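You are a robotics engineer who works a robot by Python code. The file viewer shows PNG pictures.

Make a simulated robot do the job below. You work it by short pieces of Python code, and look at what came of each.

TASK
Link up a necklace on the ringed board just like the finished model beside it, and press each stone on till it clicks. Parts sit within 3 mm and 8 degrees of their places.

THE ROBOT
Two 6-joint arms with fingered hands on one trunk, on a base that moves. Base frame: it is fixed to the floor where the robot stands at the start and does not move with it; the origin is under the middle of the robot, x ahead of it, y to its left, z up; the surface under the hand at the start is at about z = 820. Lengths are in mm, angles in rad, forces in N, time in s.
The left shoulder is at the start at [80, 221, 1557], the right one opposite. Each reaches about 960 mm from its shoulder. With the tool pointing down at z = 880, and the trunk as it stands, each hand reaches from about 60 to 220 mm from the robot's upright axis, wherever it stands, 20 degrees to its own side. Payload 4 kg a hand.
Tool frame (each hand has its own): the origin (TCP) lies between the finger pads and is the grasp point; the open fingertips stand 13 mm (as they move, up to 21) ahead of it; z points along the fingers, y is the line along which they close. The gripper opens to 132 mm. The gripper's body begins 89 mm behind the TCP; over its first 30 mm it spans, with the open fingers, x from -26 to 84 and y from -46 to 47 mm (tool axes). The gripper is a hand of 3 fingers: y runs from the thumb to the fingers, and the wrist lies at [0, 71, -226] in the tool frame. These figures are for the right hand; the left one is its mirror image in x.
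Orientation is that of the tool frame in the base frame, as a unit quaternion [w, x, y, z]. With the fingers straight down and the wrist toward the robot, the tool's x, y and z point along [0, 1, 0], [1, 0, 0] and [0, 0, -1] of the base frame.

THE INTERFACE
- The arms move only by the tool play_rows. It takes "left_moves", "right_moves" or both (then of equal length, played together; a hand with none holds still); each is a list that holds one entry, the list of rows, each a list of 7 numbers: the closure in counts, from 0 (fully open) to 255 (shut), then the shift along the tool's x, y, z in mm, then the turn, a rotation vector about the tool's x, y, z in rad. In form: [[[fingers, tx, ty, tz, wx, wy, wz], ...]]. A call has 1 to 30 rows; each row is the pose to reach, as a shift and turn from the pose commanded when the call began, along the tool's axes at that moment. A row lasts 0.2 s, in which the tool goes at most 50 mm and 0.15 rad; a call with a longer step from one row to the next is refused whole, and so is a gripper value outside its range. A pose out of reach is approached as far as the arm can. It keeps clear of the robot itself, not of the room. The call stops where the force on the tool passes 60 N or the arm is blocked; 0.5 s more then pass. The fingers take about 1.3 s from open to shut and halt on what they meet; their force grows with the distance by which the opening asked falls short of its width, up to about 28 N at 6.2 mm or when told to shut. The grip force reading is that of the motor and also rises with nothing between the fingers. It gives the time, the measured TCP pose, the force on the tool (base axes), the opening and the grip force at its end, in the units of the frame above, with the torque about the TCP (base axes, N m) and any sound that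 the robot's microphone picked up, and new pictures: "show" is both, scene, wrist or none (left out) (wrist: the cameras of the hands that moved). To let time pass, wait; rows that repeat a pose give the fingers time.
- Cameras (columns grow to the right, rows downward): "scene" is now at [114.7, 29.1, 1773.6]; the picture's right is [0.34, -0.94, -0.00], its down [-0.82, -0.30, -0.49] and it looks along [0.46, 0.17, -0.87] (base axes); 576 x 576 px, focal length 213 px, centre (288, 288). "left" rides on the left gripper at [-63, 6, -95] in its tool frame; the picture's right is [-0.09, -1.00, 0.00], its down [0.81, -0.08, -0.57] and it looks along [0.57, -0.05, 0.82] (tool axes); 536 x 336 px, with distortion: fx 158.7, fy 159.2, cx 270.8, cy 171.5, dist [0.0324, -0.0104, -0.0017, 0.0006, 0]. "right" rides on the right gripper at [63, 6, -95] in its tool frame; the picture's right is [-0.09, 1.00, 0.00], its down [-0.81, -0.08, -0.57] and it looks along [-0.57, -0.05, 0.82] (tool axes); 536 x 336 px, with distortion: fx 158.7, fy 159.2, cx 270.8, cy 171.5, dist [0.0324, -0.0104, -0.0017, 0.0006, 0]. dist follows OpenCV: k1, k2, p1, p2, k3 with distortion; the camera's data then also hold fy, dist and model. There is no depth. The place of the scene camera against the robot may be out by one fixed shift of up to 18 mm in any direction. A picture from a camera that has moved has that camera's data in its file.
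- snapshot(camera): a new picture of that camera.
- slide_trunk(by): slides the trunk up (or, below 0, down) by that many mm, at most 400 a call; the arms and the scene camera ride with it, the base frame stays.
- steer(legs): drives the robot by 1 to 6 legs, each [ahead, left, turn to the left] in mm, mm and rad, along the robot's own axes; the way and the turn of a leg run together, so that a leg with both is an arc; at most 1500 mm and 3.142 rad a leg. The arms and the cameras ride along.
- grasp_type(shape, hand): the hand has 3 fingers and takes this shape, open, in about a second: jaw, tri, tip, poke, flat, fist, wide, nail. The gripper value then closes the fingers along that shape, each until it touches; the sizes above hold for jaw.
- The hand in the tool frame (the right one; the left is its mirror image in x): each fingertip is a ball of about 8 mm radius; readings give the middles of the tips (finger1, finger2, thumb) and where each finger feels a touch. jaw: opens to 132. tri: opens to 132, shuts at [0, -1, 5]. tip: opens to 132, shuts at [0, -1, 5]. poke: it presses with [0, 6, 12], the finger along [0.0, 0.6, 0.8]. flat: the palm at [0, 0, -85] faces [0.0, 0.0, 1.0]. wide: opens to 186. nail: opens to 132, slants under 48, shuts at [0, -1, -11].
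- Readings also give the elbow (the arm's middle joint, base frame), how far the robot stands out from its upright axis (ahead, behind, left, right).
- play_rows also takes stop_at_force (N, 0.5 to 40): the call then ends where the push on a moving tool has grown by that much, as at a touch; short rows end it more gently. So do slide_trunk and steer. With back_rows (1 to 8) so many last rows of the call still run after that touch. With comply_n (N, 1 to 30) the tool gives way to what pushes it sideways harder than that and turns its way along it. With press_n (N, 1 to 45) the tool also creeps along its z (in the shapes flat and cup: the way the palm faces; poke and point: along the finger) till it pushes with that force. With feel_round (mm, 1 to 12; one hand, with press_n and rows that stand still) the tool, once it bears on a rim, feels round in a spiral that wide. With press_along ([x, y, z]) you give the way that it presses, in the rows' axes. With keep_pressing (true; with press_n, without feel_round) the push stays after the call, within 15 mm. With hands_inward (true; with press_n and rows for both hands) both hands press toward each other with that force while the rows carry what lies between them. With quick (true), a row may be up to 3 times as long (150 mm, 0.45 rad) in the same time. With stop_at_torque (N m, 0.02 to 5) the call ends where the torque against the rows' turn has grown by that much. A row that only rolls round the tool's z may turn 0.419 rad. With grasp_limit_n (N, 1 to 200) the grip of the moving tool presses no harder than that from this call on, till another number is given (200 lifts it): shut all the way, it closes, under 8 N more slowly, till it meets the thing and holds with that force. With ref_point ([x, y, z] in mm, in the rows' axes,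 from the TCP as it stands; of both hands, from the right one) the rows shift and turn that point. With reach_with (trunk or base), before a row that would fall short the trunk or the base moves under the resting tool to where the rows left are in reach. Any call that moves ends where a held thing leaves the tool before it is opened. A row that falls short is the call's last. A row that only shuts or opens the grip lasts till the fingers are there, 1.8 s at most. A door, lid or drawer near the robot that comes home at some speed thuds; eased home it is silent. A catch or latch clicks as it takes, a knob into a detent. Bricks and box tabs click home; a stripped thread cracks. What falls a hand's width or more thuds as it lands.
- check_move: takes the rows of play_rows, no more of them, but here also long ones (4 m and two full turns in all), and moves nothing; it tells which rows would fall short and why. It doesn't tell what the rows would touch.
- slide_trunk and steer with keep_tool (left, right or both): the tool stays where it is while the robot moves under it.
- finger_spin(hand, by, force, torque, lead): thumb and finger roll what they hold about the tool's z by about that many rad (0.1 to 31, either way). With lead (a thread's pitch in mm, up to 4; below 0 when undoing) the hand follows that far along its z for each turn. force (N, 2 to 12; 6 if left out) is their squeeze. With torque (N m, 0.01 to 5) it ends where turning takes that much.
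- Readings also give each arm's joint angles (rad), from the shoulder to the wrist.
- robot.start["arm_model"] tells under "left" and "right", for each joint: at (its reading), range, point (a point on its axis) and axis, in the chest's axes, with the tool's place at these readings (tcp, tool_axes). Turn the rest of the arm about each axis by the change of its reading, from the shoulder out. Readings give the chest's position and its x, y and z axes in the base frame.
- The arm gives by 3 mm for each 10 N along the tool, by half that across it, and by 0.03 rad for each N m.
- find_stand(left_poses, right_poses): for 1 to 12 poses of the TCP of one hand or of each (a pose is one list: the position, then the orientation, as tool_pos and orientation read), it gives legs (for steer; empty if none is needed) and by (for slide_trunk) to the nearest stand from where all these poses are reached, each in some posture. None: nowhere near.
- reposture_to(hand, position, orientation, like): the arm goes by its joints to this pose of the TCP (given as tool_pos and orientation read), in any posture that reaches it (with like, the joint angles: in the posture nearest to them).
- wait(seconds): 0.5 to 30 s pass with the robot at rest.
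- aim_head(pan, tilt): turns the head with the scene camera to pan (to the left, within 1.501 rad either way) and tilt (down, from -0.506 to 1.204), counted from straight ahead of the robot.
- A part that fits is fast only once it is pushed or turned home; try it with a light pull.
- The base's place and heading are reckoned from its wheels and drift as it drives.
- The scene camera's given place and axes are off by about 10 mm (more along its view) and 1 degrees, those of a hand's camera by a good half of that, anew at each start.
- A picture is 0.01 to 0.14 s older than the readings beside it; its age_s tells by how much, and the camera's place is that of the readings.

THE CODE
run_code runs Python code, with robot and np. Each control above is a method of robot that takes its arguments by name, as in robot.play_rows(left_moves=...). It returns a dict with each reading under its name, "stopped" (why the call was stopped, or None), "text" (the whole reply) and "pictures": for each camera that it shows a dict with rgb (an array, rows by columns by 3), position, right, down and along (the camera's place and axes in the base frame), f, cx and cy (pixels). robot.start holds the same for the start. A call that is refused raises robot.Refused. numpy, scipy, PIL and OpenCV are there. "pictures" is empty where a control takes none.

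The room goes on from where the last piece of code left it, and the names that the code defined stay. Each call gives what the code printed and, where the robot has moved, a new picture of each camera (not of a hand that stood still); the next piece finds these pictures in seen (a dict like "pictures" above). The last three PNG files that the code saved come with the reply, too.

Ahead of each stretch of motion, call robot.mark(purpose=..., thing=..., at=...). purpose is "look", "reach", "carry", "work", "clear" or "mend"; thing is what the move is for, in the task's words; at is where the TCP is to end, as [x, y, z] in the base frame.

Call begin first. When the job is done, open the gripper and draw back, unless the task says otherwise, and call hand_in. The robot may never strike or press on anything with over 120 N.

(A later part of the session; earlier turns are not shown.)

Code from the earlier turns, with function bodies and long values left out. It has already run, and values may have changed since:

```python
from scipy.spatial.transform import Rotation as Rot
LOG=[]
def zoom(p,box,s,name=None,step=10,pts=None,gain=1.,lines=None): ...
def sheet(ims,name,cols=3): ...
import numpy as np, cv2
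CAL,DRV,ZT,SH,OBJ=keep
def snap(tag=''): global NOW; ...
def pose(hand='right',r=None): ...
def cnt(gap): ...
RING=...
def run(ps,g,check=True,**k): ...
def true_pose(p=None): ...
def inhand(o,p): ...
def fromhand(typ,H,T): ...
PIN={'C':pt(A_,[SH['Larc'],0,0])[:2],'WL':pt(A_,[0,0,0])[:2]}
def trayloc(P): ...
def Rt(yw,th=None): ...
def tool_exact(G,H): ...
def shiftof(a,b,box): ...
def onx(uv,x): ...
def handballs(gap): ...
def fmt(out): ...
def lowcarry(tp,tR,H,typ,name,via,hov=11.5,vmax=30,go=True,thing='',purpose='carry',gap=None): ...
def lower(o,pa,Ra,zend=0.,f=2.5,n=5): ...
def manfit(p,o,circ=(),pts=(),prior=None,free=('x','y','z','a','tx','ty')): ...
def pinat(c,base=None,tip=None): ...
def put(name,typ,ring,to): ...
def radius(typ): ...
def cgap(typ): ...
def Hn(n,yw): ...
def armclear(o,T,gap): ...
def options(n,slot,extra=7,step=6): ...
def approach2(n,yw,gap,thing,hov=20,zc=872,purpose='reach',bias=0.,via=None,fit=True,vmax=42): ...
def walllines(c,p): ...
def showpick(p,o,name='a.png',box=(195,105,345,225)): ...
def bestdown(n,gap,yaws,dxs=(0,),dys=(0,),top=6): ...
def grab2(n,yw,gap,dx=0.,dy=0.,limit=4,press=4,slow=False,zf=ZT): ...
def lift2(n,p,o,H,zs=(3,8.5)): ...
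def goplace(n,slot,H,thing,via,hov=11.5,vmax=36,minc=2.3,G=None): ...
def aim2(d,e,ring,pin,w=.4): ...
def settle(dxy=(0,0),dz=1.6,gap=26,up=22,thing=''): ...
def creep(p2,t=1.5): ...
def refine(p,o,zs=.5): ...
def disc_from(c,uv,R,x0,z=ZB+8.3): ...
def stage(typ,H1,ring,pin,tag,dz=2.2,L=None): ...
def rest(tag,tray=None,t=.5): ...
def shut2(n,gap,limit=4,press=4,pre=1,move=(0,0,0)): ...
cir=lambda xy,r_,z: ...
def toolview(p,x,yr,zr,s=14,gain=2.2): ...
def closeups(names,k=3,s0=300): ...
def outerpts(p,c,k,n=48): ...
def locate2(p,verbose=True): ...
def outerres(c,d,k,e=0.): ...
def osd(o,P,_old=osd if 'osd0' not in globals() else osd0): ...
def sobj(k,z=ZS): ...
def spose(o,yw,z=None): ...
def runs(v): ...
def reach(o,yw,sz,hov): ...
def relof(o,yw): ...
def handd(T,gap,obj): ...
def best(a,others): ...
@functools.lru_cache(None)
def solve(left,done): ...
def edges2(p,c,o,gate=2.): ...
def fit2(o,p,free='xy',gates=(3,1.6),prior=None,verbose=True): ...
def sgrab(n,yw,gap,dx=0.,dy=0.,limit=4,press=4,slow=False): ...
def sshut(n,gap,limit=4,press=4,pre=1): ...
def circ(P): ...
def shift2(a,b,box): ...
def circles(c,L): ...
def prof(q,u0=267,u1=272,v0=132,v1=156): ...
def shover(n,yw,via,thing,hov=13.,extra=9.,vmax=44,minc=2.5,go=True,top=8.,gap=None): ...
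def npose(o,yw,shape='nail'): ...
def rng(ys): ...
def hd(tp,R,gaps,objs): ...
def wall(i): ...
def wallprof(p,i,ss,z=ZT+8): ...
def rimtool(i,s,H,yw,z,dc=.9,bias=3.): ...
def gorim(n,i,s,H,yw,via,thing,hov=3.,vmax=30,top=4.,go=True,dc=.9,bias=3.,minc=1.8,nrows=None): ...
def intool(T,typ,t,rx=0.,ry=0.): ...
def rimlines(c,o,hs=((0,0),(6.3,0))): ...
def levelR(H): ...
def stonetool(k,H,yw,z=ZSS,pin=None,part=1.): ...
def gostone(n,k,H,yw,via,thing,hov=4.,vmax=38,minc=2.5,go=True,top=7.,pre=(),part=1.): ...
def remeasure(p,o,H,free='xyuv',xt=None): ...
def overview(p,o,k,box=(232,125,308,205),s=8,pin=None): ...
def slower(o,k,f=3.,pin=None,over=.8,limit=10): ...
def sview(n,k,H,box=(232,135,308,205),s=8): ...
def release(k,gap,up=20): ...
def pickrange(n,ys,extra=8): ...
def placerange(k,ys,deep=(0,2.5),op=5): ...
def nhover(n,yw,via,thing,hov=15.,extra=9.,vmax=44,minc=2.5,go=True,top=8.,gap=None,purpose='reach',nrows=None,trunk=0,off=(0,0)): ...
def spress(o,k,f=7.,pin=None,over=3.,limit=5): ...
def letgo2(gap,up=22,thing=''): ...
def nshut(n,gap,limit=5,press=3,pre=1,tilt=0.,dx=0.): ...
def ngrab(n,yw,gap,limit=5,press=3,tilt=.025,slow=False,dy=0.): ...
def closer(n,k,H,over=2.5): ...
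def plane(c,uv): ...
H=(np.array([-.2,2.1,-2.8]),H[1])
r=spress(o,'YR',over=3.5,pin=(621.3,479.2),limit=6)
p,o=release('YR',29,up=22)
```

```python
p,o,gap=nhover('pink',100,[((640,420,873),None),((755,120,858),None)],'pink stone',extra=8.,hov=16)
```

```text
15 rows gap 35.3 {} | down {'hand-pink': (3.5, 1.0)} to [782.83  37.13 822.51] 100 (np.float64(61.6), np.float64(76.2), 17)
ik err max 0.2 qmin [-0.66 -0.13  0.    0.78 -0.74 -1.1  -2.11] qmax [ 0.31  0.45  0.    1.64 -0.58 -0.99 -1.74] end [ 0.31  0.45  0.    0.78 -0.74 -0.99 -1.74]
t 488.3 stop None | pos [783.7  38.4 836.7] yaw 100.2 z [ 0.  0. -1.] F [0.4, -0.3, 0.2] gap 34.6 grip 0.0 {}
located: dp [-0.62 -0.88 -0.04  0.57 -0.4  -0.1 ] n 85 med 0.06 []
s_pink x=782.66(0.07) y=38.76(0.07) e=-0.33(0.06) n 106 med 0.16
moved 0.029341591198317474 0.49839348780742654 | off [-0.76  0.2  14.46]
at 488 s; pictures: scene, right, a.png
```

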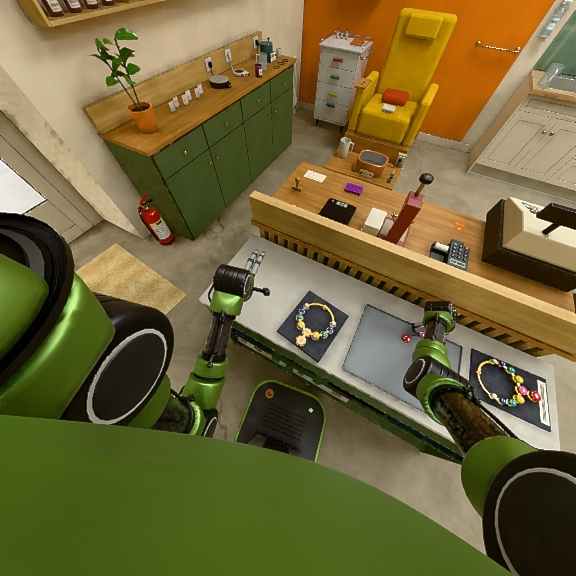

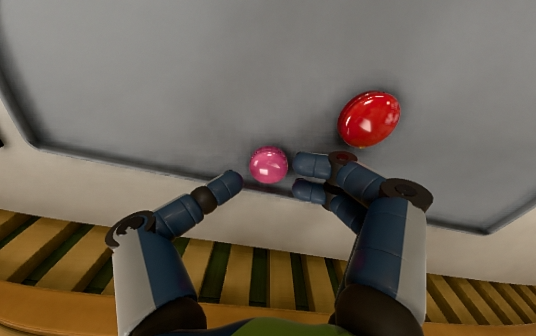

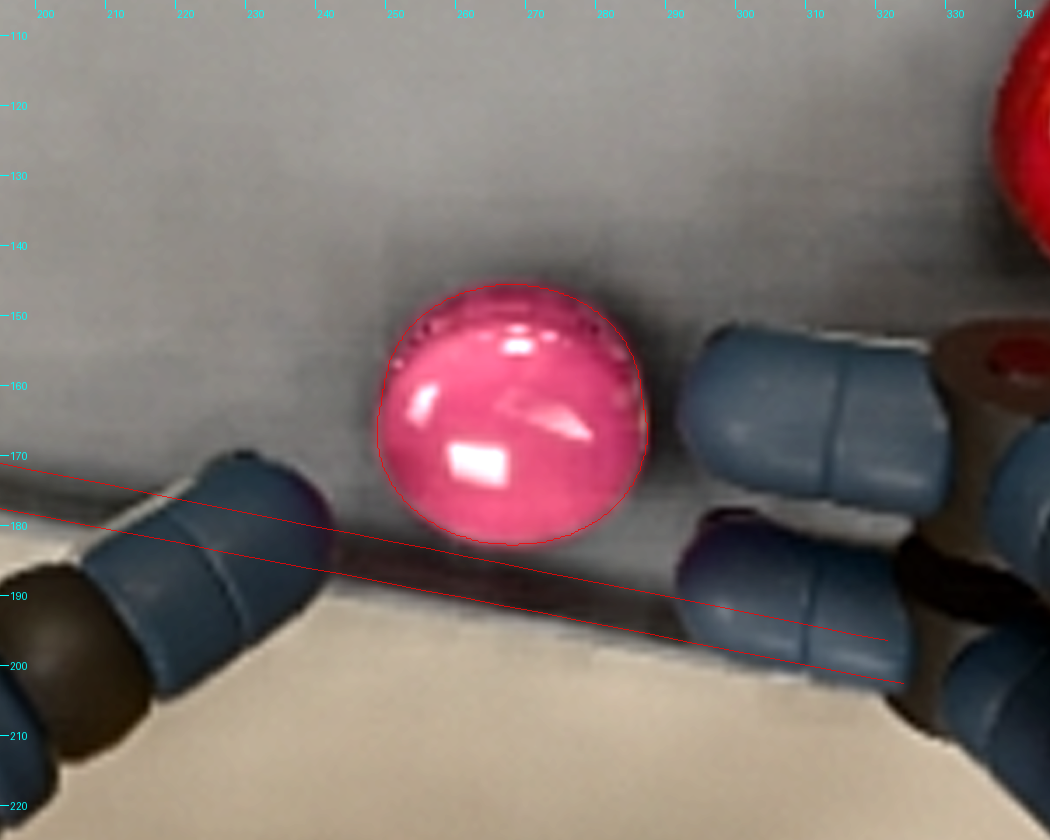

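```python
p,o,H=ngrab('pink',100,gap,limit=6,tilt=.042,press=5.5)
```

```text
t 489.6 stop None | pos [783.7  36.3 824.7] yaw 99.8 z [ 0.01 -0.04 -1.  ] F [-0.3, 0.2, 0.1] gap 34.6 grip 0.2 {}
located: dp [-0.83  0.07 -0.22  0.12 -0.52 -0.33] n 100 med 0.06 []
s_pink x=782.76(0.06) y=38.53(0.07) n 109 med 0.25
before shut [-0.74  1.44 -2.17] [-0.   -0.04 -1.  ]
t 491.8 stop None | pos [783.1  37.2 823.2] yaw 99.6 z [ 0.01 -0.04 -1.  ] F [-2.0, -0.2, 6.1] gap 25.1 grip 6.0 {'right_touch': [[9.0, 15.9, -6.6], [-8.7, 17.5, -6.1], [0.6, -14.5, -8.6]]}
[[11.8, 20.0, -11.9], [-11.9, 20.2, -11.0], [-0.5, -21.3, -12.8]] (array([-0.21,  1.1 ]), np.float64(22.397214927994554))
located: dp [-0.26 -0.5  -0.7   0.67 -0.28 -0.01] n 102 med 0.06 []
s_pink x=783.15(0.06) y=38.95(0.10) e=-0.06(0.07) n 73 med 0.20
in hand [-1.03  1.68 -3.84] [-0.01 -0.04 -1.  ]
t 492.7 stop None | pos [782.7  38.4 829. ] yaw 99.7 z [ 0.01 -0.04 -1.  ] F [0.2, -0.1, 0.1] gap 24.8 grip 5.9 {'right_touch': [[7.7, 15.8, -7.4], [-7.9, 14.9, -9.2], [0.5, -14.1, -10.6]]}
[[11.5, 20.1, -10.9], [-11.9, 20.2, -11.0], [-0.5, -21.3, -12.8]] (array([-0.28,  1.08]), np.float64(22.376867732774436))
located: dp [-0.35 -0.83 -0.96  0.95 -0.43  0.02] n 95 med 0.06 []
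s_pink x=782.25(0.06) y=39.62(0.09) n 75 med 0.14
lifted [-0.69  1.95 -3.85]
at 493 s; pictures: scene, right, a.png
```

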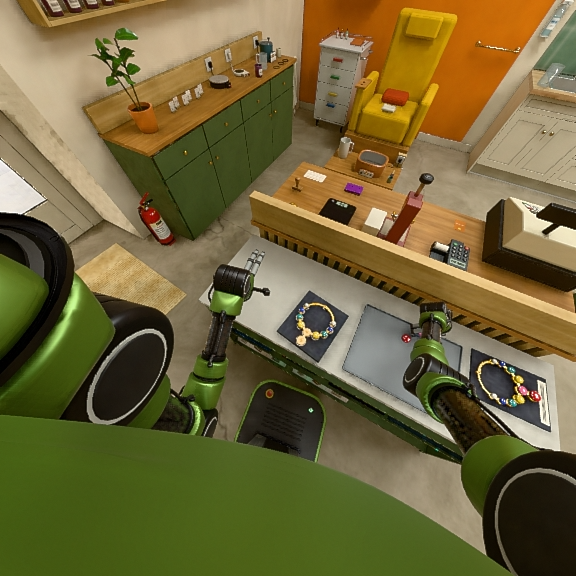

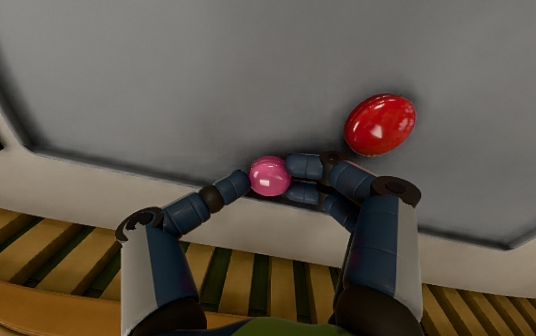

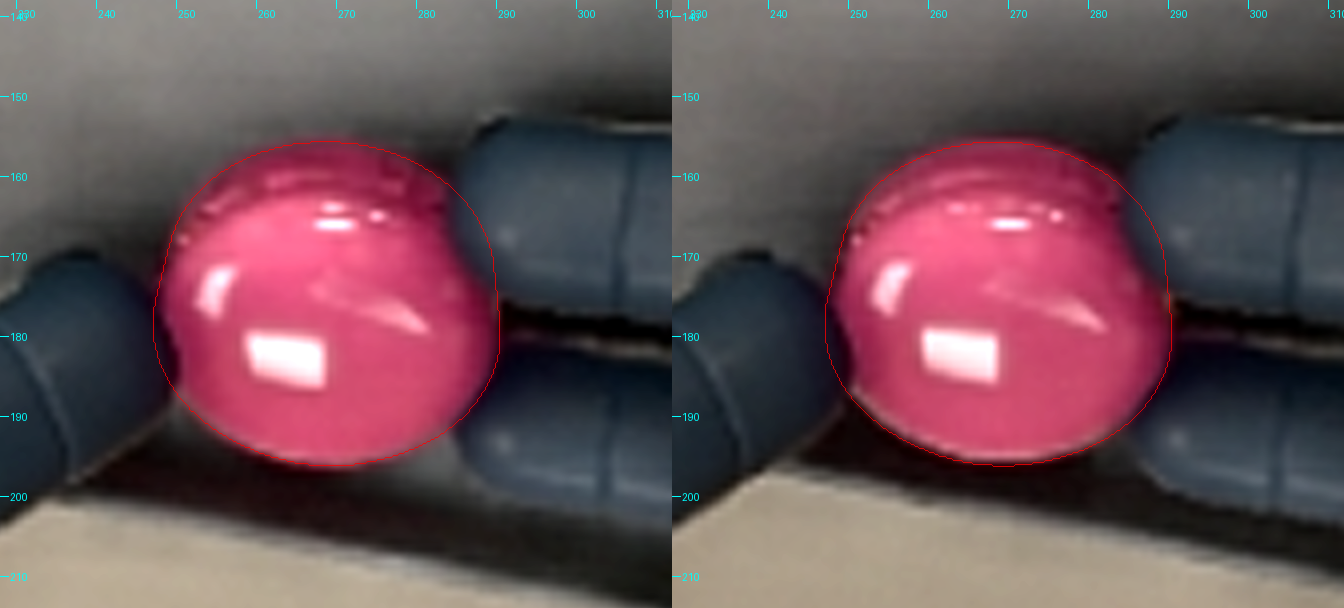

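```python
H=(np.array([-.45,1.75,-3.5]),H[1])
p,o=gostone('pink','P',H,162,[((790,100,835),None),((762,215,839),None),((690,340,855),None),((635,440,868),None),((0,-22,11),'e')],'pink stone',vmax=36,hov=5.5,top=9,part=.5)
o1,h=remeasure(p,o,H,free='xy')
overview(p,o,'P',box=(233,131,305,205),s=9); print(RING['P'],PIN['P'])
```

```text
18 rows {} to [624.9  518.55 855.97] 162 (np.float64(47.1), np.float64(65.7), 134)
  seated {'hand-cen': (4.7, 0.0), 'hand-pend': (3.3, 0.0)} | open {'hand-pend': (3.2, 0.0)} (np.float64(48.5), np.float64(67.1), 126)
ik err max 0.1 qmin [-0.81 -0.1   0.    0.79 -0.79 -1.2  -1.95] qmax [ 0.26  0.43  0.    1.59 -0.66 -0.98 -1.69] end [-0.81  0.01  0.    1.45 -0.69 -1.18 -1.86]
t 497.2 stop None | pos [625.7 518.4 857.6] yaw 162.4 z [ 0.02 -0.01 -1.  ] F [0.3, 0.5, 0.2] gap 24.6 grip 6.2 {'right_touch': [[7.4, 14.1, -7.4], [-7.8, 13.0, -8.8], [0.1, -14.2, -8.4]]}
located2: dp [-0.12 -0.19  0.21 -0.17 -0.71  1.71] e -0.10 n 149 med 0.16 ['C', 'TL', 'YL', 'P', 'YR', 'TR', 'BR', 'WR', 'R']
stone off pin [ 0.55 -1.  ] over tip 7.4 tips [[11.5, 20.1, -10.9], [-11.9, 20.2, -11.0], [0.6, -21.2, -11.4]]
s_pink x=624.09(0.10) y=518.99(0.07) e=-0.17(0.07) n 75 med 0.17
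in hand [-0.95  1.66 -3.5 ] axis [-0.01 -0.04 -1.  ] was [-0.45  1.75 -3.5 ] [-0.01 -0.04 -1.  ]
[623.87 519.42] [623.3  519.54]
at 497 s; pictures: scene, right, a.png
```

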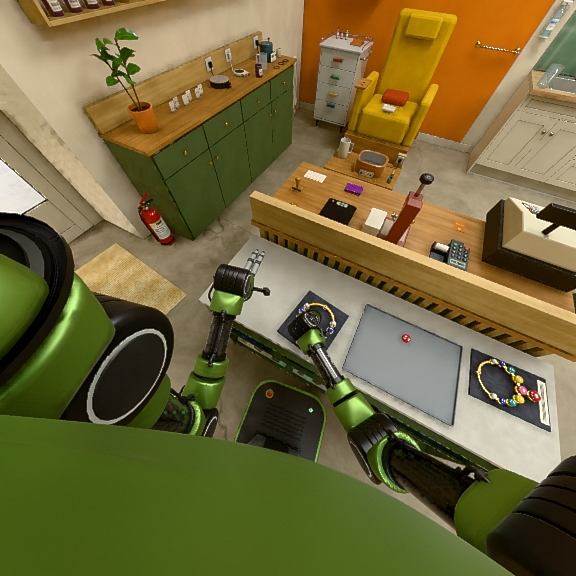

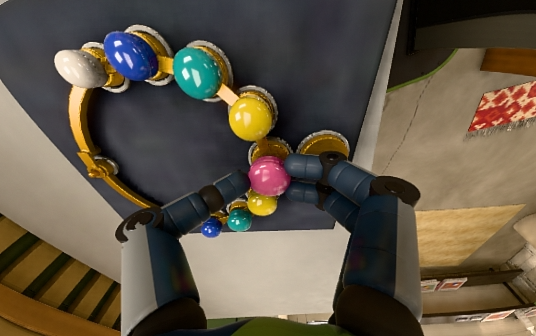

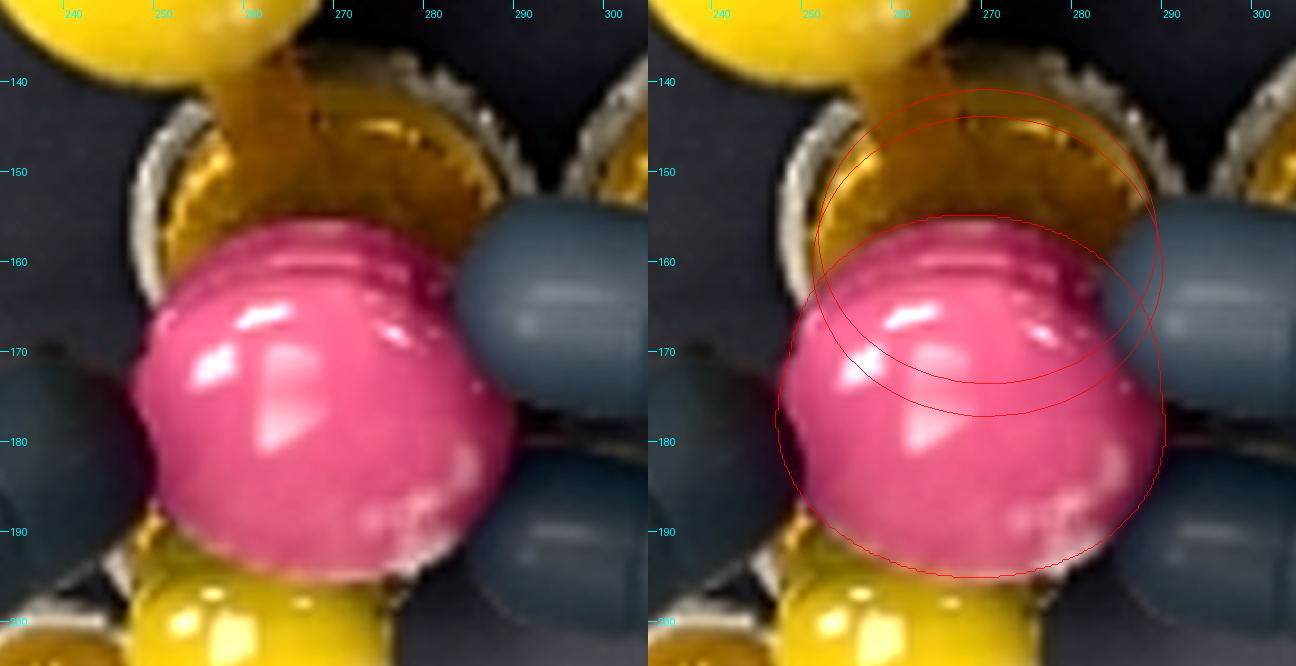

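```python
r=spress(o,'P',over=3.5,pin=(623.3,519.2),limit=6); print(r['right_moment'])
p,o=sview('pink','P',H,box=(233,136,305,205),s=9)
```

```text
t 498.9 stop None | pos [624.8 519.4 844.5] yaw 162.5 z [ 0.02 -0.01 -1.  ] F [-0.3, -0.8, 5.5] gap 25.1 grip 6.2 {'right_touch': [[7.3, 15.0, -7.0], [-8.3, 14.9, -7.9], [-0.5, -13.6, -10.9]], 'heard': 'snap'}
  >> ['heard: snap']
[0.03, 0.01, 0.04]
located2: dp [ 0.43 -0.99 -0.15  0.66 -0.67  1.39] e -0.08 n 160 med 0.17 ['C', 'BL', 'TL', 'YL', 'P', 'YR', 'TR', 'BR', 'WR', 'R']
stone off pin [ 0.1  -0.69] over seat -1.6 tips [[11.5, 20.1, -10.9], [-11.9, 20.2, -11.0], [-0.1, -20.8, -13.1]]
at 499 s; pictures: scene, right, a.png
```

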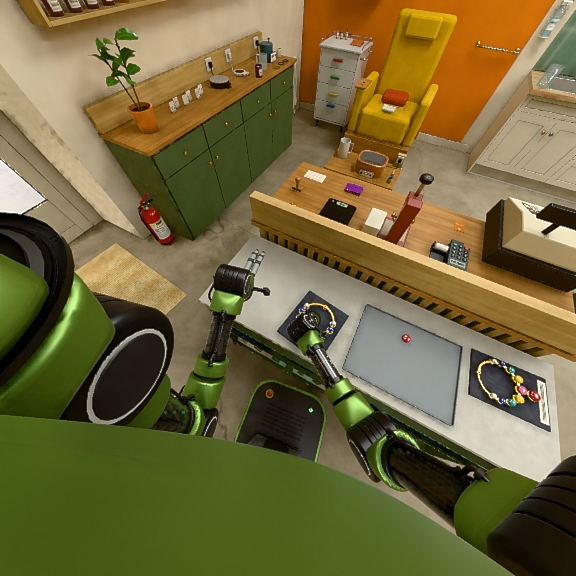

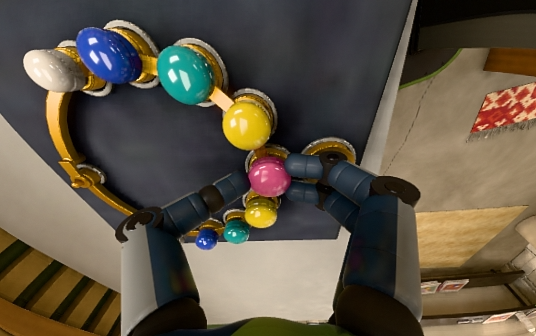

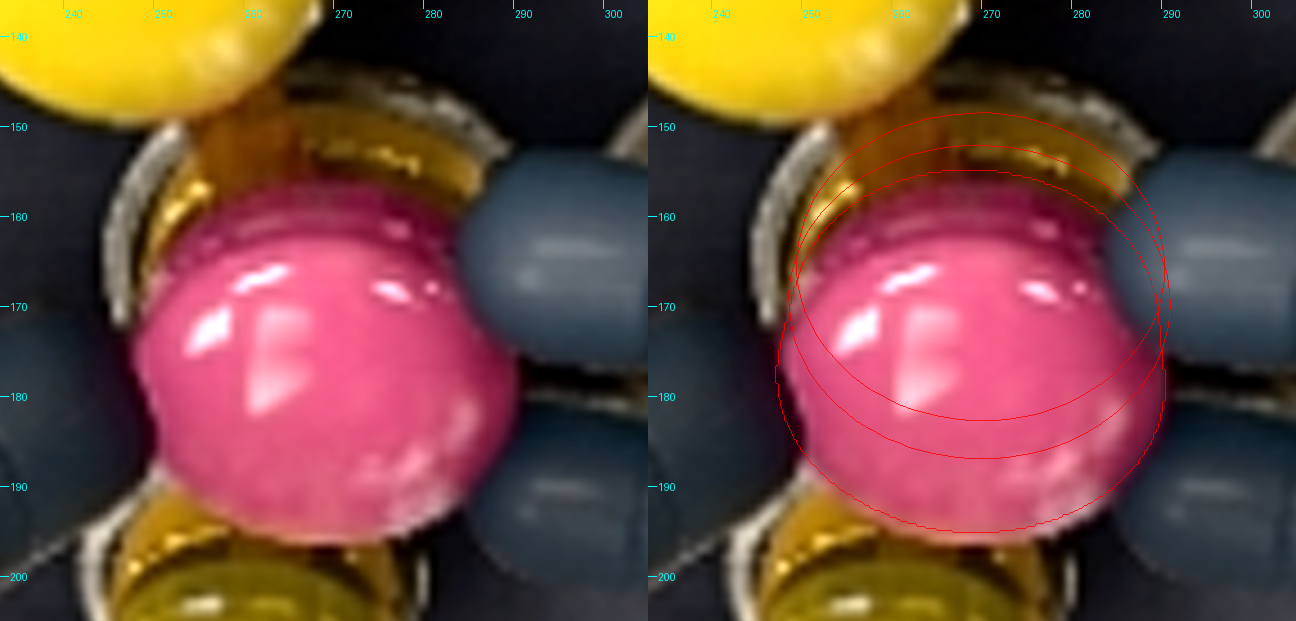

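```python
p,o=release('P',32,up=22)
pickrange('red',range(95,135,10)); placerange('R',range(95,130,5),deep=(0,3.5))
```

```text
t 500.3 stop None | pos [624.5 517.1 863.6] yaw 162.4 z [ 0.01 -0.01 -1.  ] F [0.6, 0.8, 0.3] gap 31.9 grip 0.1 {}
located2: dp [ 0.17 -0.05 -0.31  0.13 -0.97  0.99] e -0.04 n 168 med 0.16 ['C', 'TL', 'YL', 'P', 'YR', 'TR', 'BR', 'WR', 'R']
s_pink x=623.46(0.17) y=519.45(0.34) z=848.72(0.59) e=-0.15(0.13) n 88 med 0.24
over ZS 1.5161226238296877 off ring [-0.4   0.03]
   95 [49.1, 79.0, 56.0] {}
   105 [55.2, 69.7, 63.0] {}
   115 [61.3, 59.5, 70.0] {}
   125 [67.1, 47.7, 76.0] {}
  95 {} | {'pend': 3.4} |  [7.8, 124.0, 86.0] [4.5, 122.1, 101.0]
  100 {} | {'pend': 3.4} |  [9.8, 119.9, 89.0] [6.6, 117.9, 104.0]
  105 {} | {'pend': 3.4} |  [11.9, 115.9, 93.0] [8.8, 113.8, 107.0]
  110 {} | {'pend': 3.4} |  [14.2, 111.9, 96.0] [11.2, 109.8, 111.0]
  115 {} | {'pend': 3.4} |  [16.6, 108.0, 100.0] [13.7, 105.8, 114.0]
  120 {} | {'pend': 3.4} |  [19.2, 104.2, 103.0] [16.3, 101.9, 118.0]
  125 {'sP': 3.8} | {'pend': 3.4, 'sYR': 3.4, 'sP': 3.2} |  [21.8, 100.3, 107.0] [19.0, 98.1, 122.0]
at 500 s; pictures: scene, right, a.png
```

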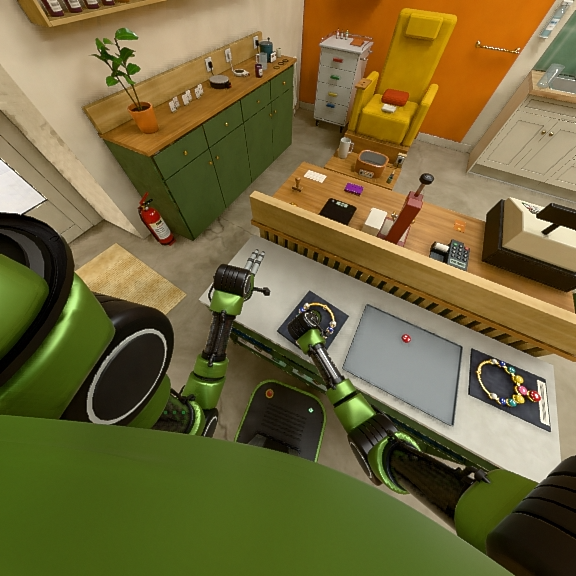

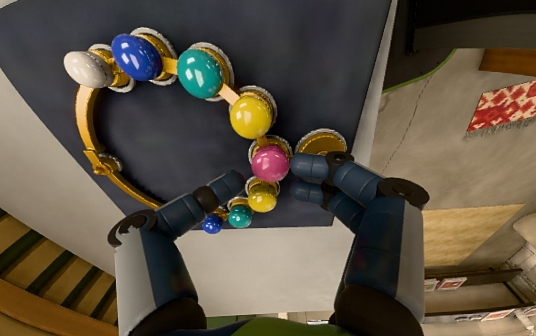

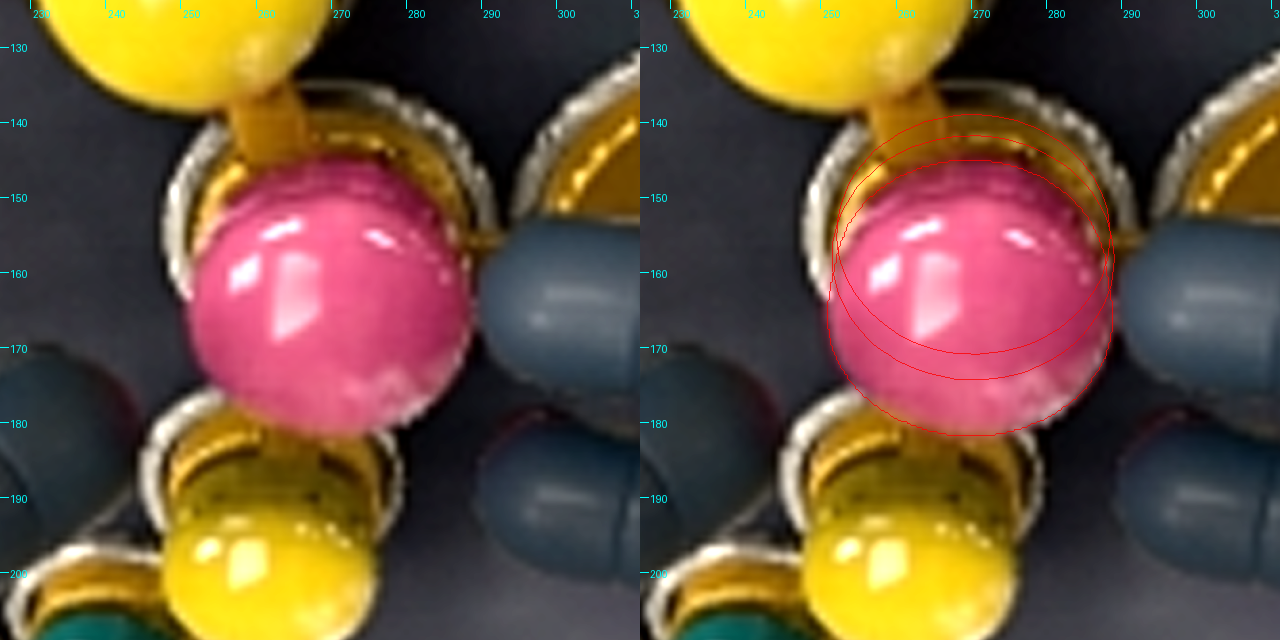

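```python
p0,_=pose()
p,o,gap=nhover('red',108,[(p0+[3,-14,7],None),((660,380,872),None),((725,170,858),None)],'red stone',extra=8.,hov=17)
```

```text
14 rows gap 40.1 {} | down {'hand-red': (3.5, 1.0)} to [741.32 100.15 822.51] 108 (np.float64(57.0), np.float64(66.8), 65)
ik err max 0.1 qmin [-0.76 -0.08  0.    1.15 -0.68 -1.22 -1.97] qmax [ 0.22  0.21  0.    1.6  -0.63 -1.06 -1.88] end [ 0.22  0.21  0.    1.15 -0.68 -1.06 -1.88]
t 504.2 stop None | pos [741.4 101.4 840.8] yaw 107.9 z [ 0. -0. -1.] F [0.1, -0.5, -0.1] gap 40.1 grip 0.0 {}
located: dp [0. 0. 0. 0. 0. 0.] n 0 med 0.00 []
s_red x=741.80(0.06) y=101.82(0.06) e=-0.04(0.05) n 123 med 0.15
moved 0.783956884731424 0.7357295390085739 | off [-1.52  0.71 18.46]
at 504 s; pictures: scene, right, a.png
```

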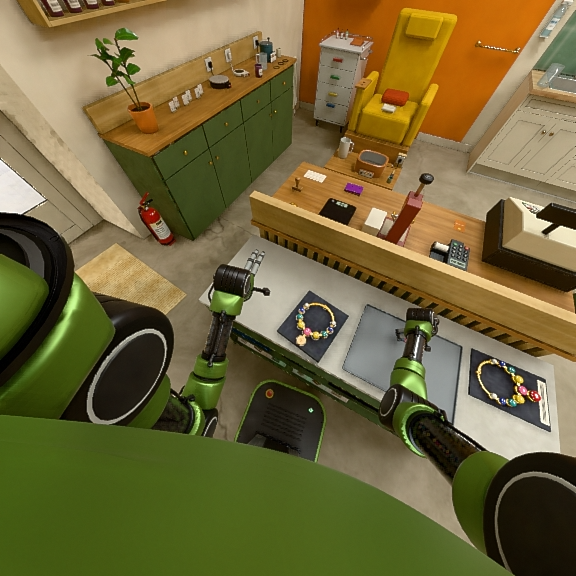

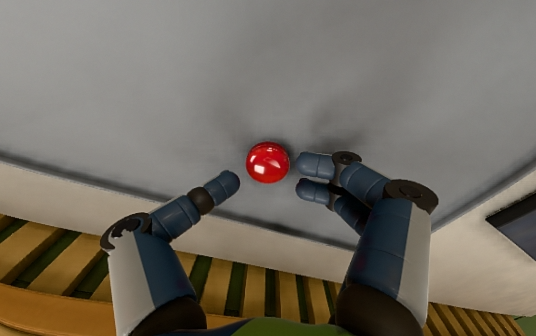

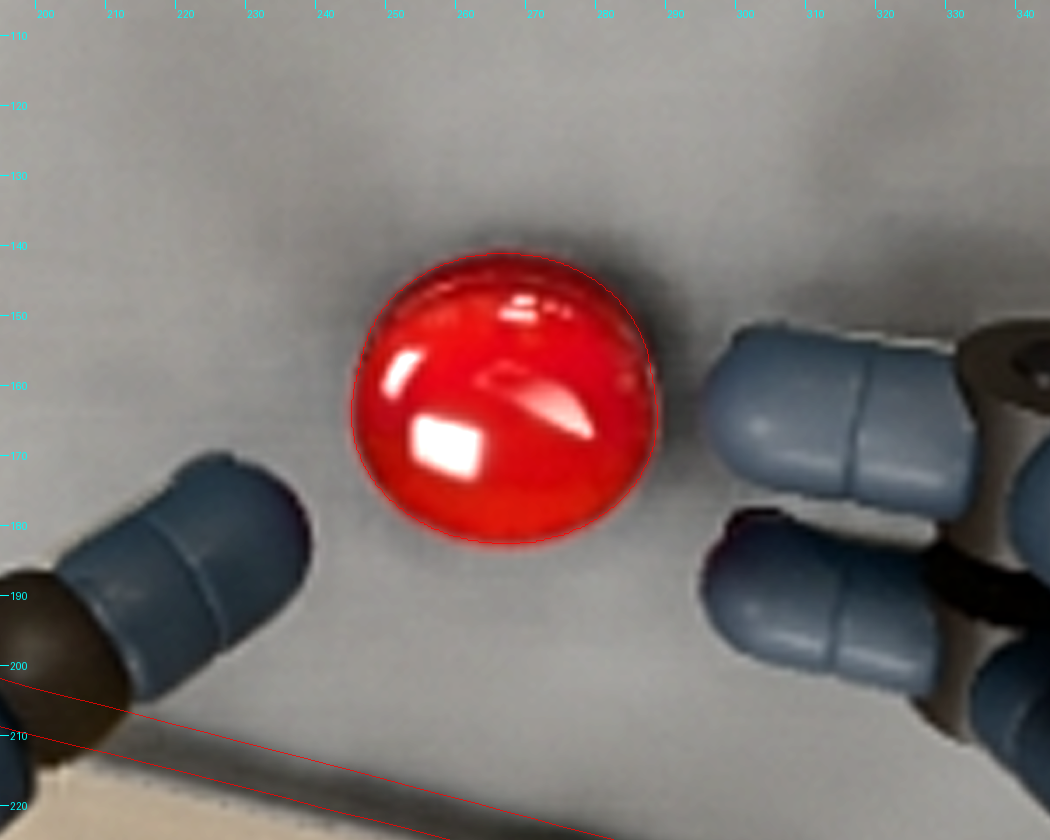

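```python
p,o,H=ngrab('red',108,gap,limit=6,tilt=.04,press=6.5)
```

```text
t 505.3 stop None | pos [742.2 101.7 824.7] yaw 107.9 z [ 0.01 -0.03 -1.  ] F [0.0, 0.0, 0.7] gap 40.1 grip 0.1 {}
located: dp [0. 0. 0. 0. 0. 0.] n 0 med 0.00 []
s_red x=740.92(0.05) y=102.09(0.06) n 136 med 0.15
before shut [ 0.28  0.43 -1.61] [ 0.   -0.03 -1.  ]
t 506.9 stop None | pos [741.3  98.9 821.5] yaw 107.9 z [ 0.01 -0.03 -1.  ] F [0.1, -0.1, 5.0] gap 31.1 grip 6.2 {'right_touch': [[9.6, 17.3, -6.8], [-10.3, 19.2, -8.0], [-0.6, -17.3, -7.5]]}
[[11.6, 23.2, -11.4], [-12.1, 21.9, -11.0], [-0.4, -23.9, -13.0]] (array([0.94, 0.84]), np.float64(24.773326052696024))
located: dp [0. 0. 0. 0. 0. 0.] n 0 med 0.00 []
s_red x=741.29(0.06) y=101.46(0.08) e=0.03(0.07) n 95 med 0.15
in hand [-0.43  1.56 -4.06] [-0.   -0.04 -1.  ]
t 507.9 stop None | pos [741.1 100.4 827.9] yaw 107.9 z [ 0.01 -0.03 -1.  ] F [0.0, 0.2, -0.4] gap 29.4 grip 6.0 {'right_touch': [[7.0, 17.2, -11.5], [-9.3, 17.0, -10.8], [-0.5, -17.3, -10.4]]}
[[11.6, 22.4, -10.9], [-11.7, 21.8, -10.3], [-0.4, -23.9, -13.0]] (array([0.5 , 0.57]), np.float64(24.487380081539655))
located: dp [0. 0. 0. 0. 0. 0.] n 0 med 0.00 []
s_red x=740.90(0.06) y=102.23(0.08) n 94 med 0.17
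lifted [ 0.14  1.82 -4.07]
at 508 s; pictures: scene, right, a.png
```

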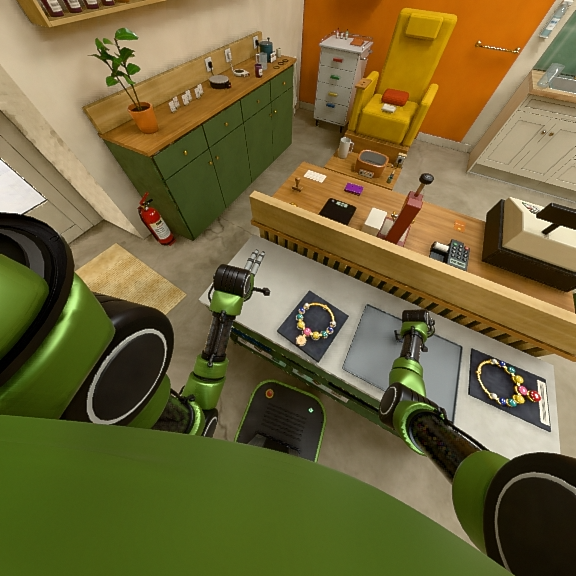

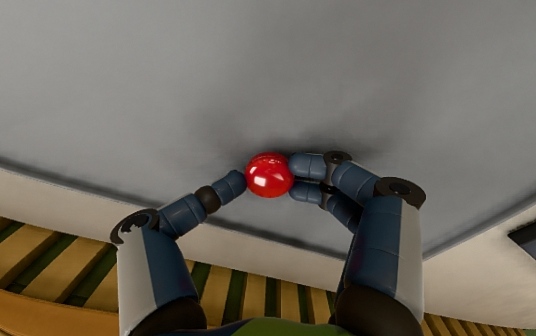

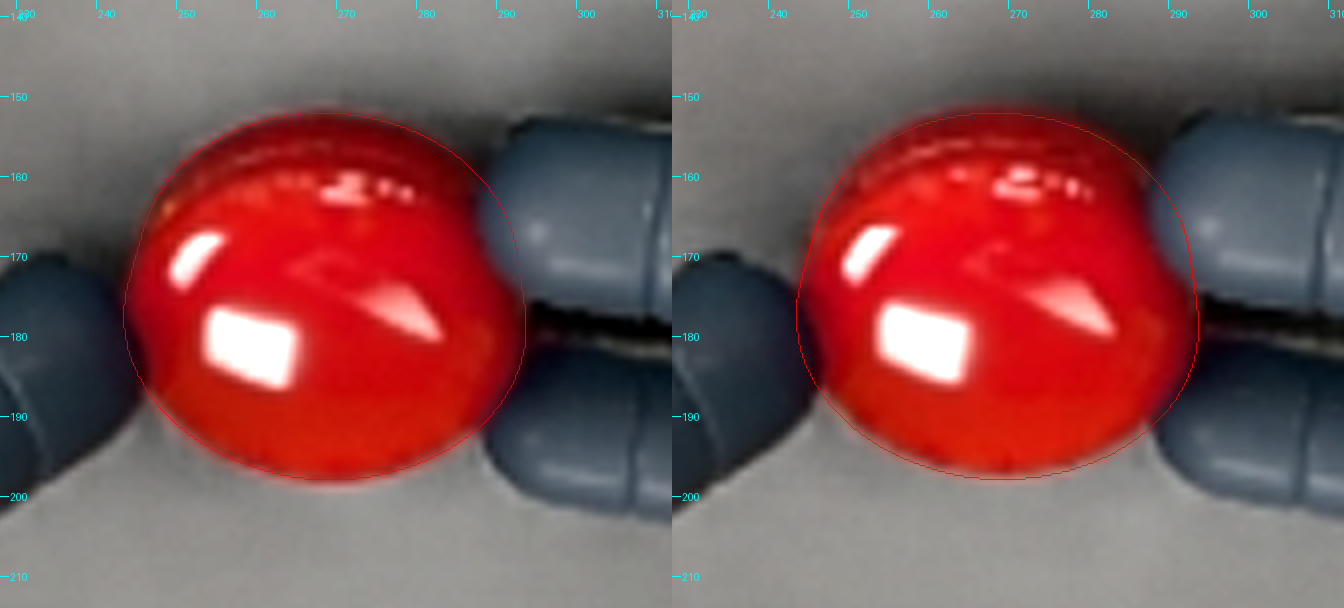

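```python
pL=LOG[-1]; H=(np.array([-.2,1.75,-3.5]),H[1])
p,o=gorim('red',1,142,H,108,[((722,155,830),None),((690,245,834),None)],'red stone',hov=6,top=0.,vmax=28,bias=1.2)
box=(238,146,300,204); sheet([zoom(pL,box,10.5,gain=1.2),zoom(p,box,10.5,gain=1.2)],'a.png')
o1=fit2(dict(o,e=0.),p,free='xyuv'); h=inhand(o1,p); print(h[0],h[1][:,2]); o0=fit2(dict(fromhand('s_red',H,true_pose(pL)),e=0.),pL,free='xyuv'); h=inhand(o0,pL); print(h[0],h[1][:,2])
```

```text
11 rows {'hand-rim': (4.9, 8.0), 'held-rim': (5.6, 10.0)} to [660.67 317.9  836.01] 108 (np.float64(32.4), np.float64(87.9), 126)
ik err max 0.1 qmin [-0.33 -0.01  0.    1.14 -0.73 -1.44 -1.8 ] qmax [ 0.18  0.19  0.    1.41 -0.71 -1.05 -1.47] end [-0.33 -0.01  0.    1.41 -0.71 -1.44 -1.47]
t 509.5 stop stopped in row 6 (right hand): the held thing left the tool; the commanded pose is now the measured one | pos [710.2 190.4 833.6] yaw 107.9 z [ 0.   -0.01 -1.  ] F [-0.6, 0.0, 1.8] gap 20.8 grip 6.0 {'right_touch': [[7.3, 11.7, -3.2], [-6.8, 11.2, -4.9], None]}
  >> ['stopped in row 6 (right hand): the held thing left the tool; the commanded pose is now the measured one']
located: dp [0. 0. 0. 0. 0. 0.] n 0 med 0.00 []
stone d -115.0 over rim 3.0 tips [[12.4, 17.1, -12.0], [-11.9, 17.0, -12.5], [0.2, -16.9, -13.5]]
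s_red x=711.28(0.22) y=192.57(0.32) tx=0.46(0.08) ty=-0.20(0.04) n 21 med 0.41
[-1.68  1.27 -3.5 ] [ 0.32 -0.37 -0.87]
s_red x=741.36(0.06) y=102.19(0.08) tx=0.00(0.01) ty=-0.01(0.01) n 95 med 0.14
[-0.28  1.66 -3.5 ] [ 0.01 -0.04 -1.  ]
at 510 s; pictures: scene, right, a.png
```

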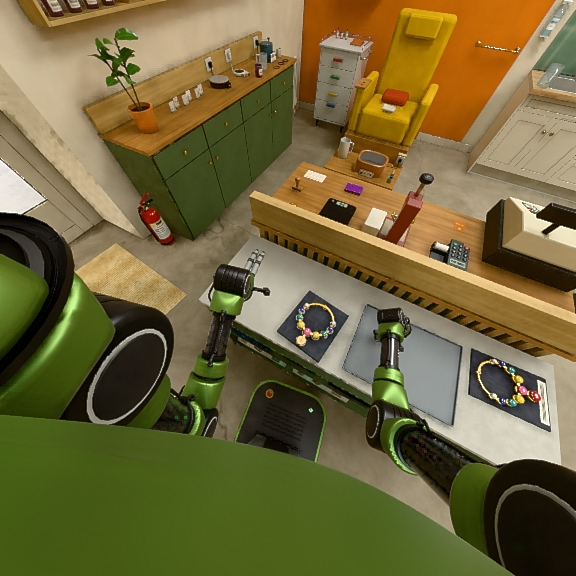

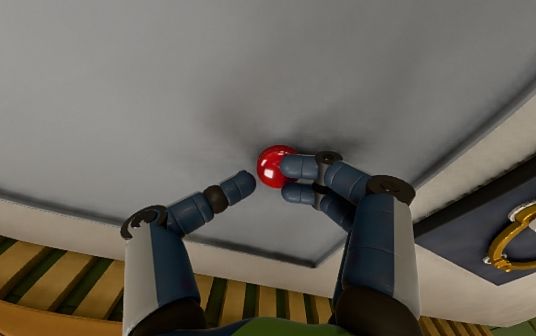

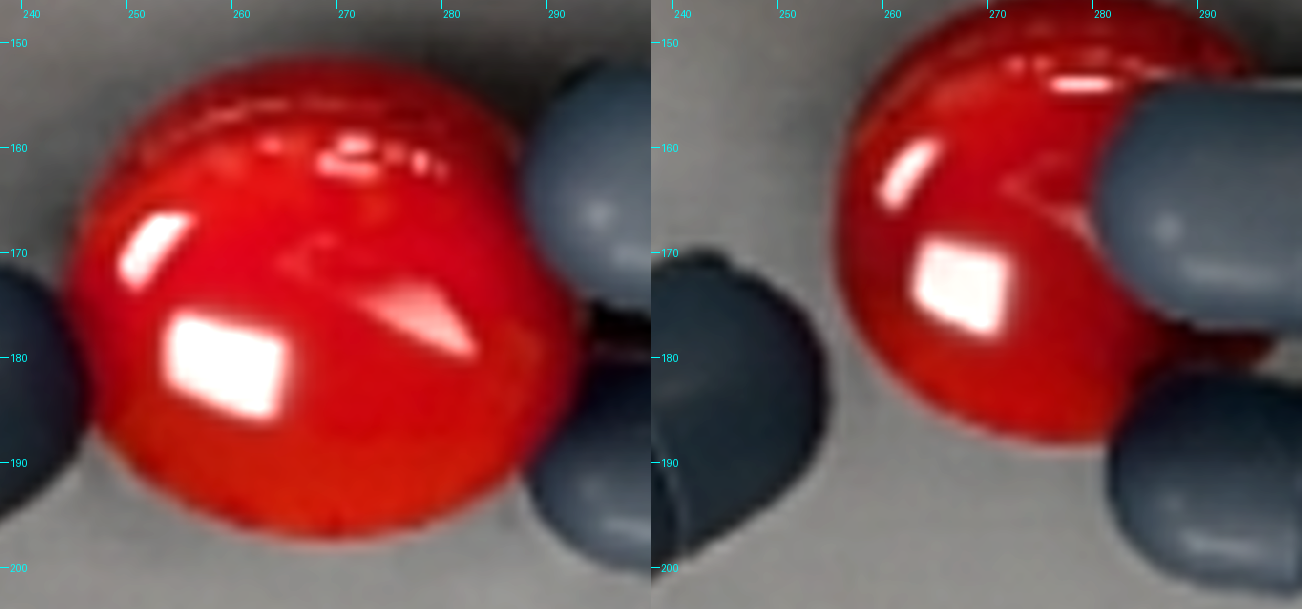

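```python
p['dp']=np.zeros(6); T=pose(); q=T[0]+T[1]@[0,9,0]
o=fit2(dict(typ='s_red',x=q[0],y=q[1],a=0.,z='T',e=0.),p,free='xy',gates=(5,3,1.6)); print(inhand(o,p)[0]); OBJ['red']=o
g,Rg=npose(o,106); p0,R0=pose()
robot.mark(purpose='mend',thing='red stone',at=list(g))
Rt_=Rg@Rot.from_rotvec([.035,0,0]).as_matrix()
ps=[(p0+[0,0,1.5],R0),(np.r_[(p0+(g-p0)*.6)[:2],p0[2]+1.5],Rg),(np.r_[g[:2],p0[2]],Rg)]
r=run(ps,cnt(40),check=False)
p=snap('red again'); p['dp']=np.zeros(6); o=fit2(o,p,free='xye',gates=(3,1.6),prior=dict(e=(0,.2))); OBJ['red']=o; print(inhand(o,p)[0]); showpick(p,o)
wallprof(p,1,[0,30,60]); print(trayloc(np.array([o['x'],o['y'],0])))
```

```text
s_red x=708.41(0.07) y=199.37(0.07) n 82 med 0.13
[-1.07  8.75  7.42]
t 510.8 stop None | pos [710.1 198.3 833.3] yaw 106.2 z [ 0. -0. -1.] F [-0.3, 0.0, 0.0] gap 40.0 grip 0.0 {}
s_red x=707.97(0.06) y=200.46(0.06) e=-0.32(0.05) n 128 med 0.13
[0.29 2.09 6.89]
s 0 at [800. 294.] uv [334. 248.]
  grey [109 102  94  86  80  81  85  88  92 102 120 133 138 144 159 168 169 168 168 169 169 170 171]
  r-b  [ 2  2  2  2  3  3  3  3  3  4  6  9 13 18 24 29 32 33 34 34 35 35 35]
s 30 at [770. 299.] uv [351. 234.]
  grey [116 109 101  92  86  85  88  90  92 101 115 124 123 127 135 138 134 131 126 122 120 117 113]
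  r-b  [ 0  0  0  0  0  0  1  1  1  1  3  4  8 11 15 17 18 18 17 17 16 14 11]
s 60 at [741. 304.] uv [371. 216.]
  grey [ 6  6  5  3  2  5  6  8 10 11 14 17 20 22 23 23 23 24 25 26 27 27 29]
  r-b  [  0   0  -1  -1  -1  -2  -4  -5  -7  -8 -11 -13 -15 -17 -18 -19 -19 -20 -20 -21 -21 -21 -21]
  d    [-10  -9  -8  -7  -6  -5  -4  -3  -2  -1   0   1   2   3   4   5   6   7   8   9  10  11  12]
-107.50632547467293
at 511 s; pictures: scene, right, a.png
```

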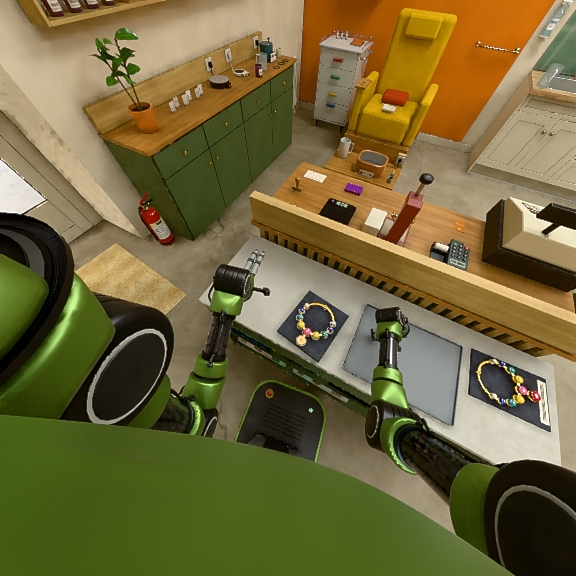

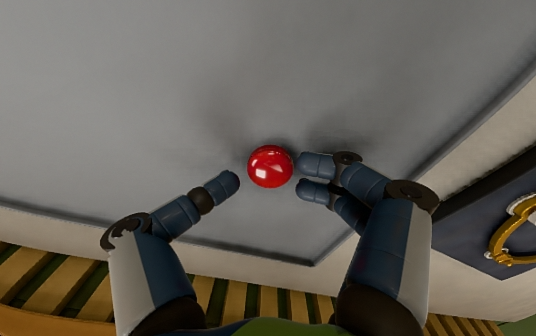

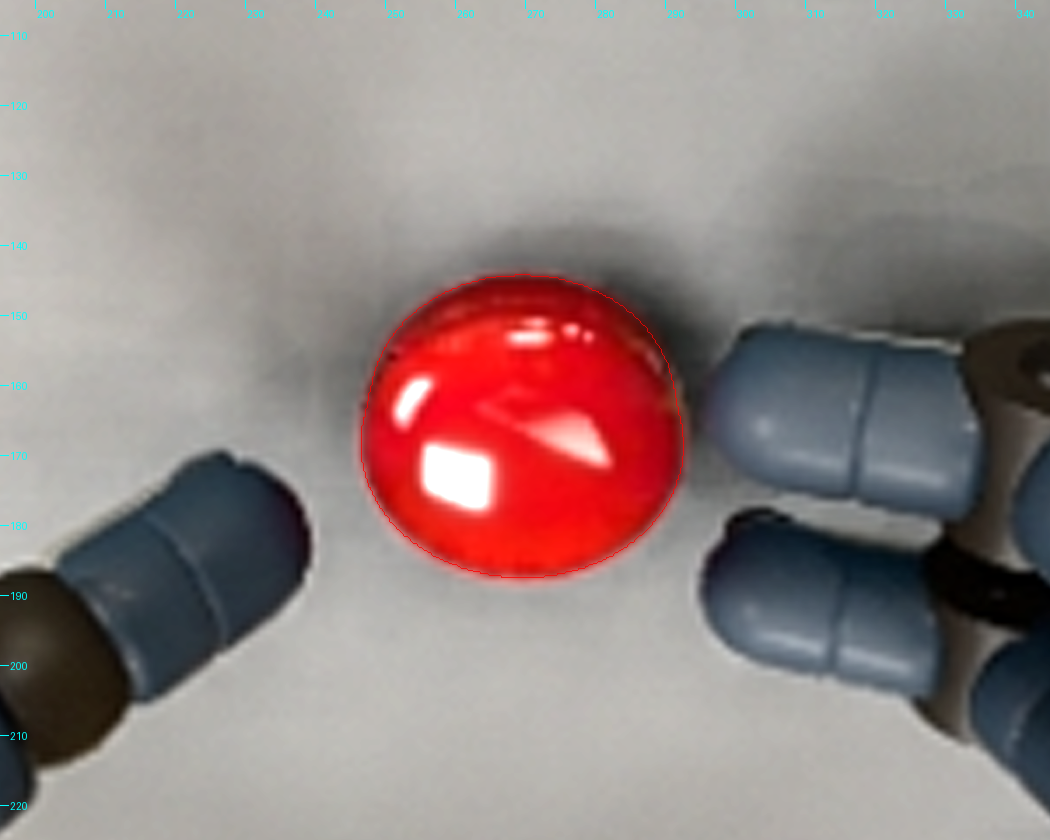

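```python
g,Rg=npose(o,106); g=g+Rg@[.3,0,0]; p0,R0=pose()
ps=[(np.r_[g[:2],p0[2]+(g[2]+1.-p0[2])*b],Rg@Rot.from_rotvec([.035*min(1,b*1.3),0,0]).as_matrix()) for b in (.3,.75,1)]
r=run(ps,cnt(40),check=False)
r=run([pose()]*5,[cnt(40)]*2+[255]*3,check=False,press_n=4,grasp_limit_n=5)
p=snap('red shut2'); p['dp']=np.zeros(6); T=pose(); q=T[0]+T[1]@[0,1.5,0]; o=fit2(dict(o,x=q[0],y=q[1]),p,free='xye',prior=dict(e=(0,.2))); H=inhand(o,p); print(H[0],r['right_fingertips']); pS=p
a_,u_,n_=wall(1); yh=Rg[:,1]; d0=(np.array([o['x'],o['y']])-a_)@n_; L=(-42-d0)/(yh[:2]@n_); print(d0,L)
if r['right_grasp_force']>3.5 and abs(H[0][0]+.4)<1.5:
    p0,R0=pose(); robot.mark(purpose='mend',thing='red stone',at=list(p0+yh*L))
    r=run([(p0+yh*L*u,R0) for u in (.1,.3,.53,.76,.92,1)],255,check=False,press_n=3)
    p=snap('red slid'); p['dp']=np.zeros(6); T=pose(); o=fit2(dict(fromhand('s_red',H,T),e=0.),p,free='xy'); print(inhand(o,p)[0],r['right_fingertips'],'d',(np.array([o['x'],o['y']])-a_)@n_)
    wallprof(p,1,[50,75,160,180])
box=(238,146,300,204); sheet([zoom(pS,box,10.5,gain=1.2),zoom(p,box,10.5,gain=1.2)],'a.png')
```

```text
t 511.9 stop None | pos [710.3 198.  824.4] yaw 106.1 z [ 0.01 -0.03 -1.  ] F [0.2, 0.4, 0.6] gap 40.0 grip 0.1 {}
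t 513.7 stop None | pos [708.7 198.6 821.6] yaw 106.1 z [ 0.01 -0.03 -1.  ] F [-0.6, 1.2, 4.6] gap 30.4 grip 4.8 {'right_touch': [[9.3, 18.4, -7.4], [-9.0, 18.8, -9.1], [0.2, -18.0, -8.1]]}
s_red x=708.44(0.05) y=200.86(0.08) e=-0.02(0.06) n 93 med 0.16
[-0.36  1.53 -3.7 ] [[11.6, 22.7, -9.9], [-12.7, 22.7, -11.3], [-0.9, -23.7, -12.8]]
-107.03327833873367 72.08031205994601
t 515.3 stop None | pos [690.2 266.4 822.6] yaw 106.0 z [ 0.01 -0.03 -1.  ] F [0.9, -3.2, 3.7] gap 29.7 grip 4.7 {'right_touch': [[8.8, 18.2, -8.6], [-7.7, 17.1, -9.1], [-0.8, -18.2, -8.5]]}
s_red x=689.52(0.06) y=268.24(0.08) n 92 med 0.13
[-0.19  1.32 -3.69] [[11.6, 22.7, -9.9], [-12.7, 22.7, -11.3], [0.0, -23.0, -12.6]] d -43.73172127632609
s 50 at [751. 302.] uv [292. 235.]
  grey [129 127 126 124 122 120 118 117 117 114 109 101  92  83  79  83  89 107 129 131 124 137 149]
  r-b  [ 5  4  4  4  4  3  3  2  2  2  1  1  1  2  2  3  3  3  5  8 14 20 25]
s 75 at [726. 306.] uv [305. 219.]
  grey [133 132 131 129 128 126 123 123 122 119 112 102  91  80  77  81  87 108 130 130 127 145 153]
  r-b  [ 3  3  3  3  3  3  3  2  2  1  0  0  1  1  2  2  2  3  3  6 12 19 24]
s 160 at [642. 321.] uv [377. 131.]
  grey [84 81 78 75 72 69 66 66 66 65 61 53 46 44 50 56 72 91 91 77 83 90 92]
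  r-b  [ 3  3  3  2  2  2  2  1  1  1  0  0  1  2  3  3  4  5  6  9 17 22 23]
s 180 at [622. 324.] uv [408.  94.]
  grey [ 92  90  89  85  83  79  78  77  77  76  71  65  58  58  65  71  86 100  98  83  95 102 106]
  r-b  [ 5  4  3  3  2  2  2  1  1  0  0  0  1  2  3  3  4  5  7 12 19 22 22]
  d    [-10  -9  -8  -7  -6  -5  -4  -3  -2  -1   0   1   2   3   4   5   6   7   8   9  10  11  12]
at 515 s; pictures: scene, right, a.png
```

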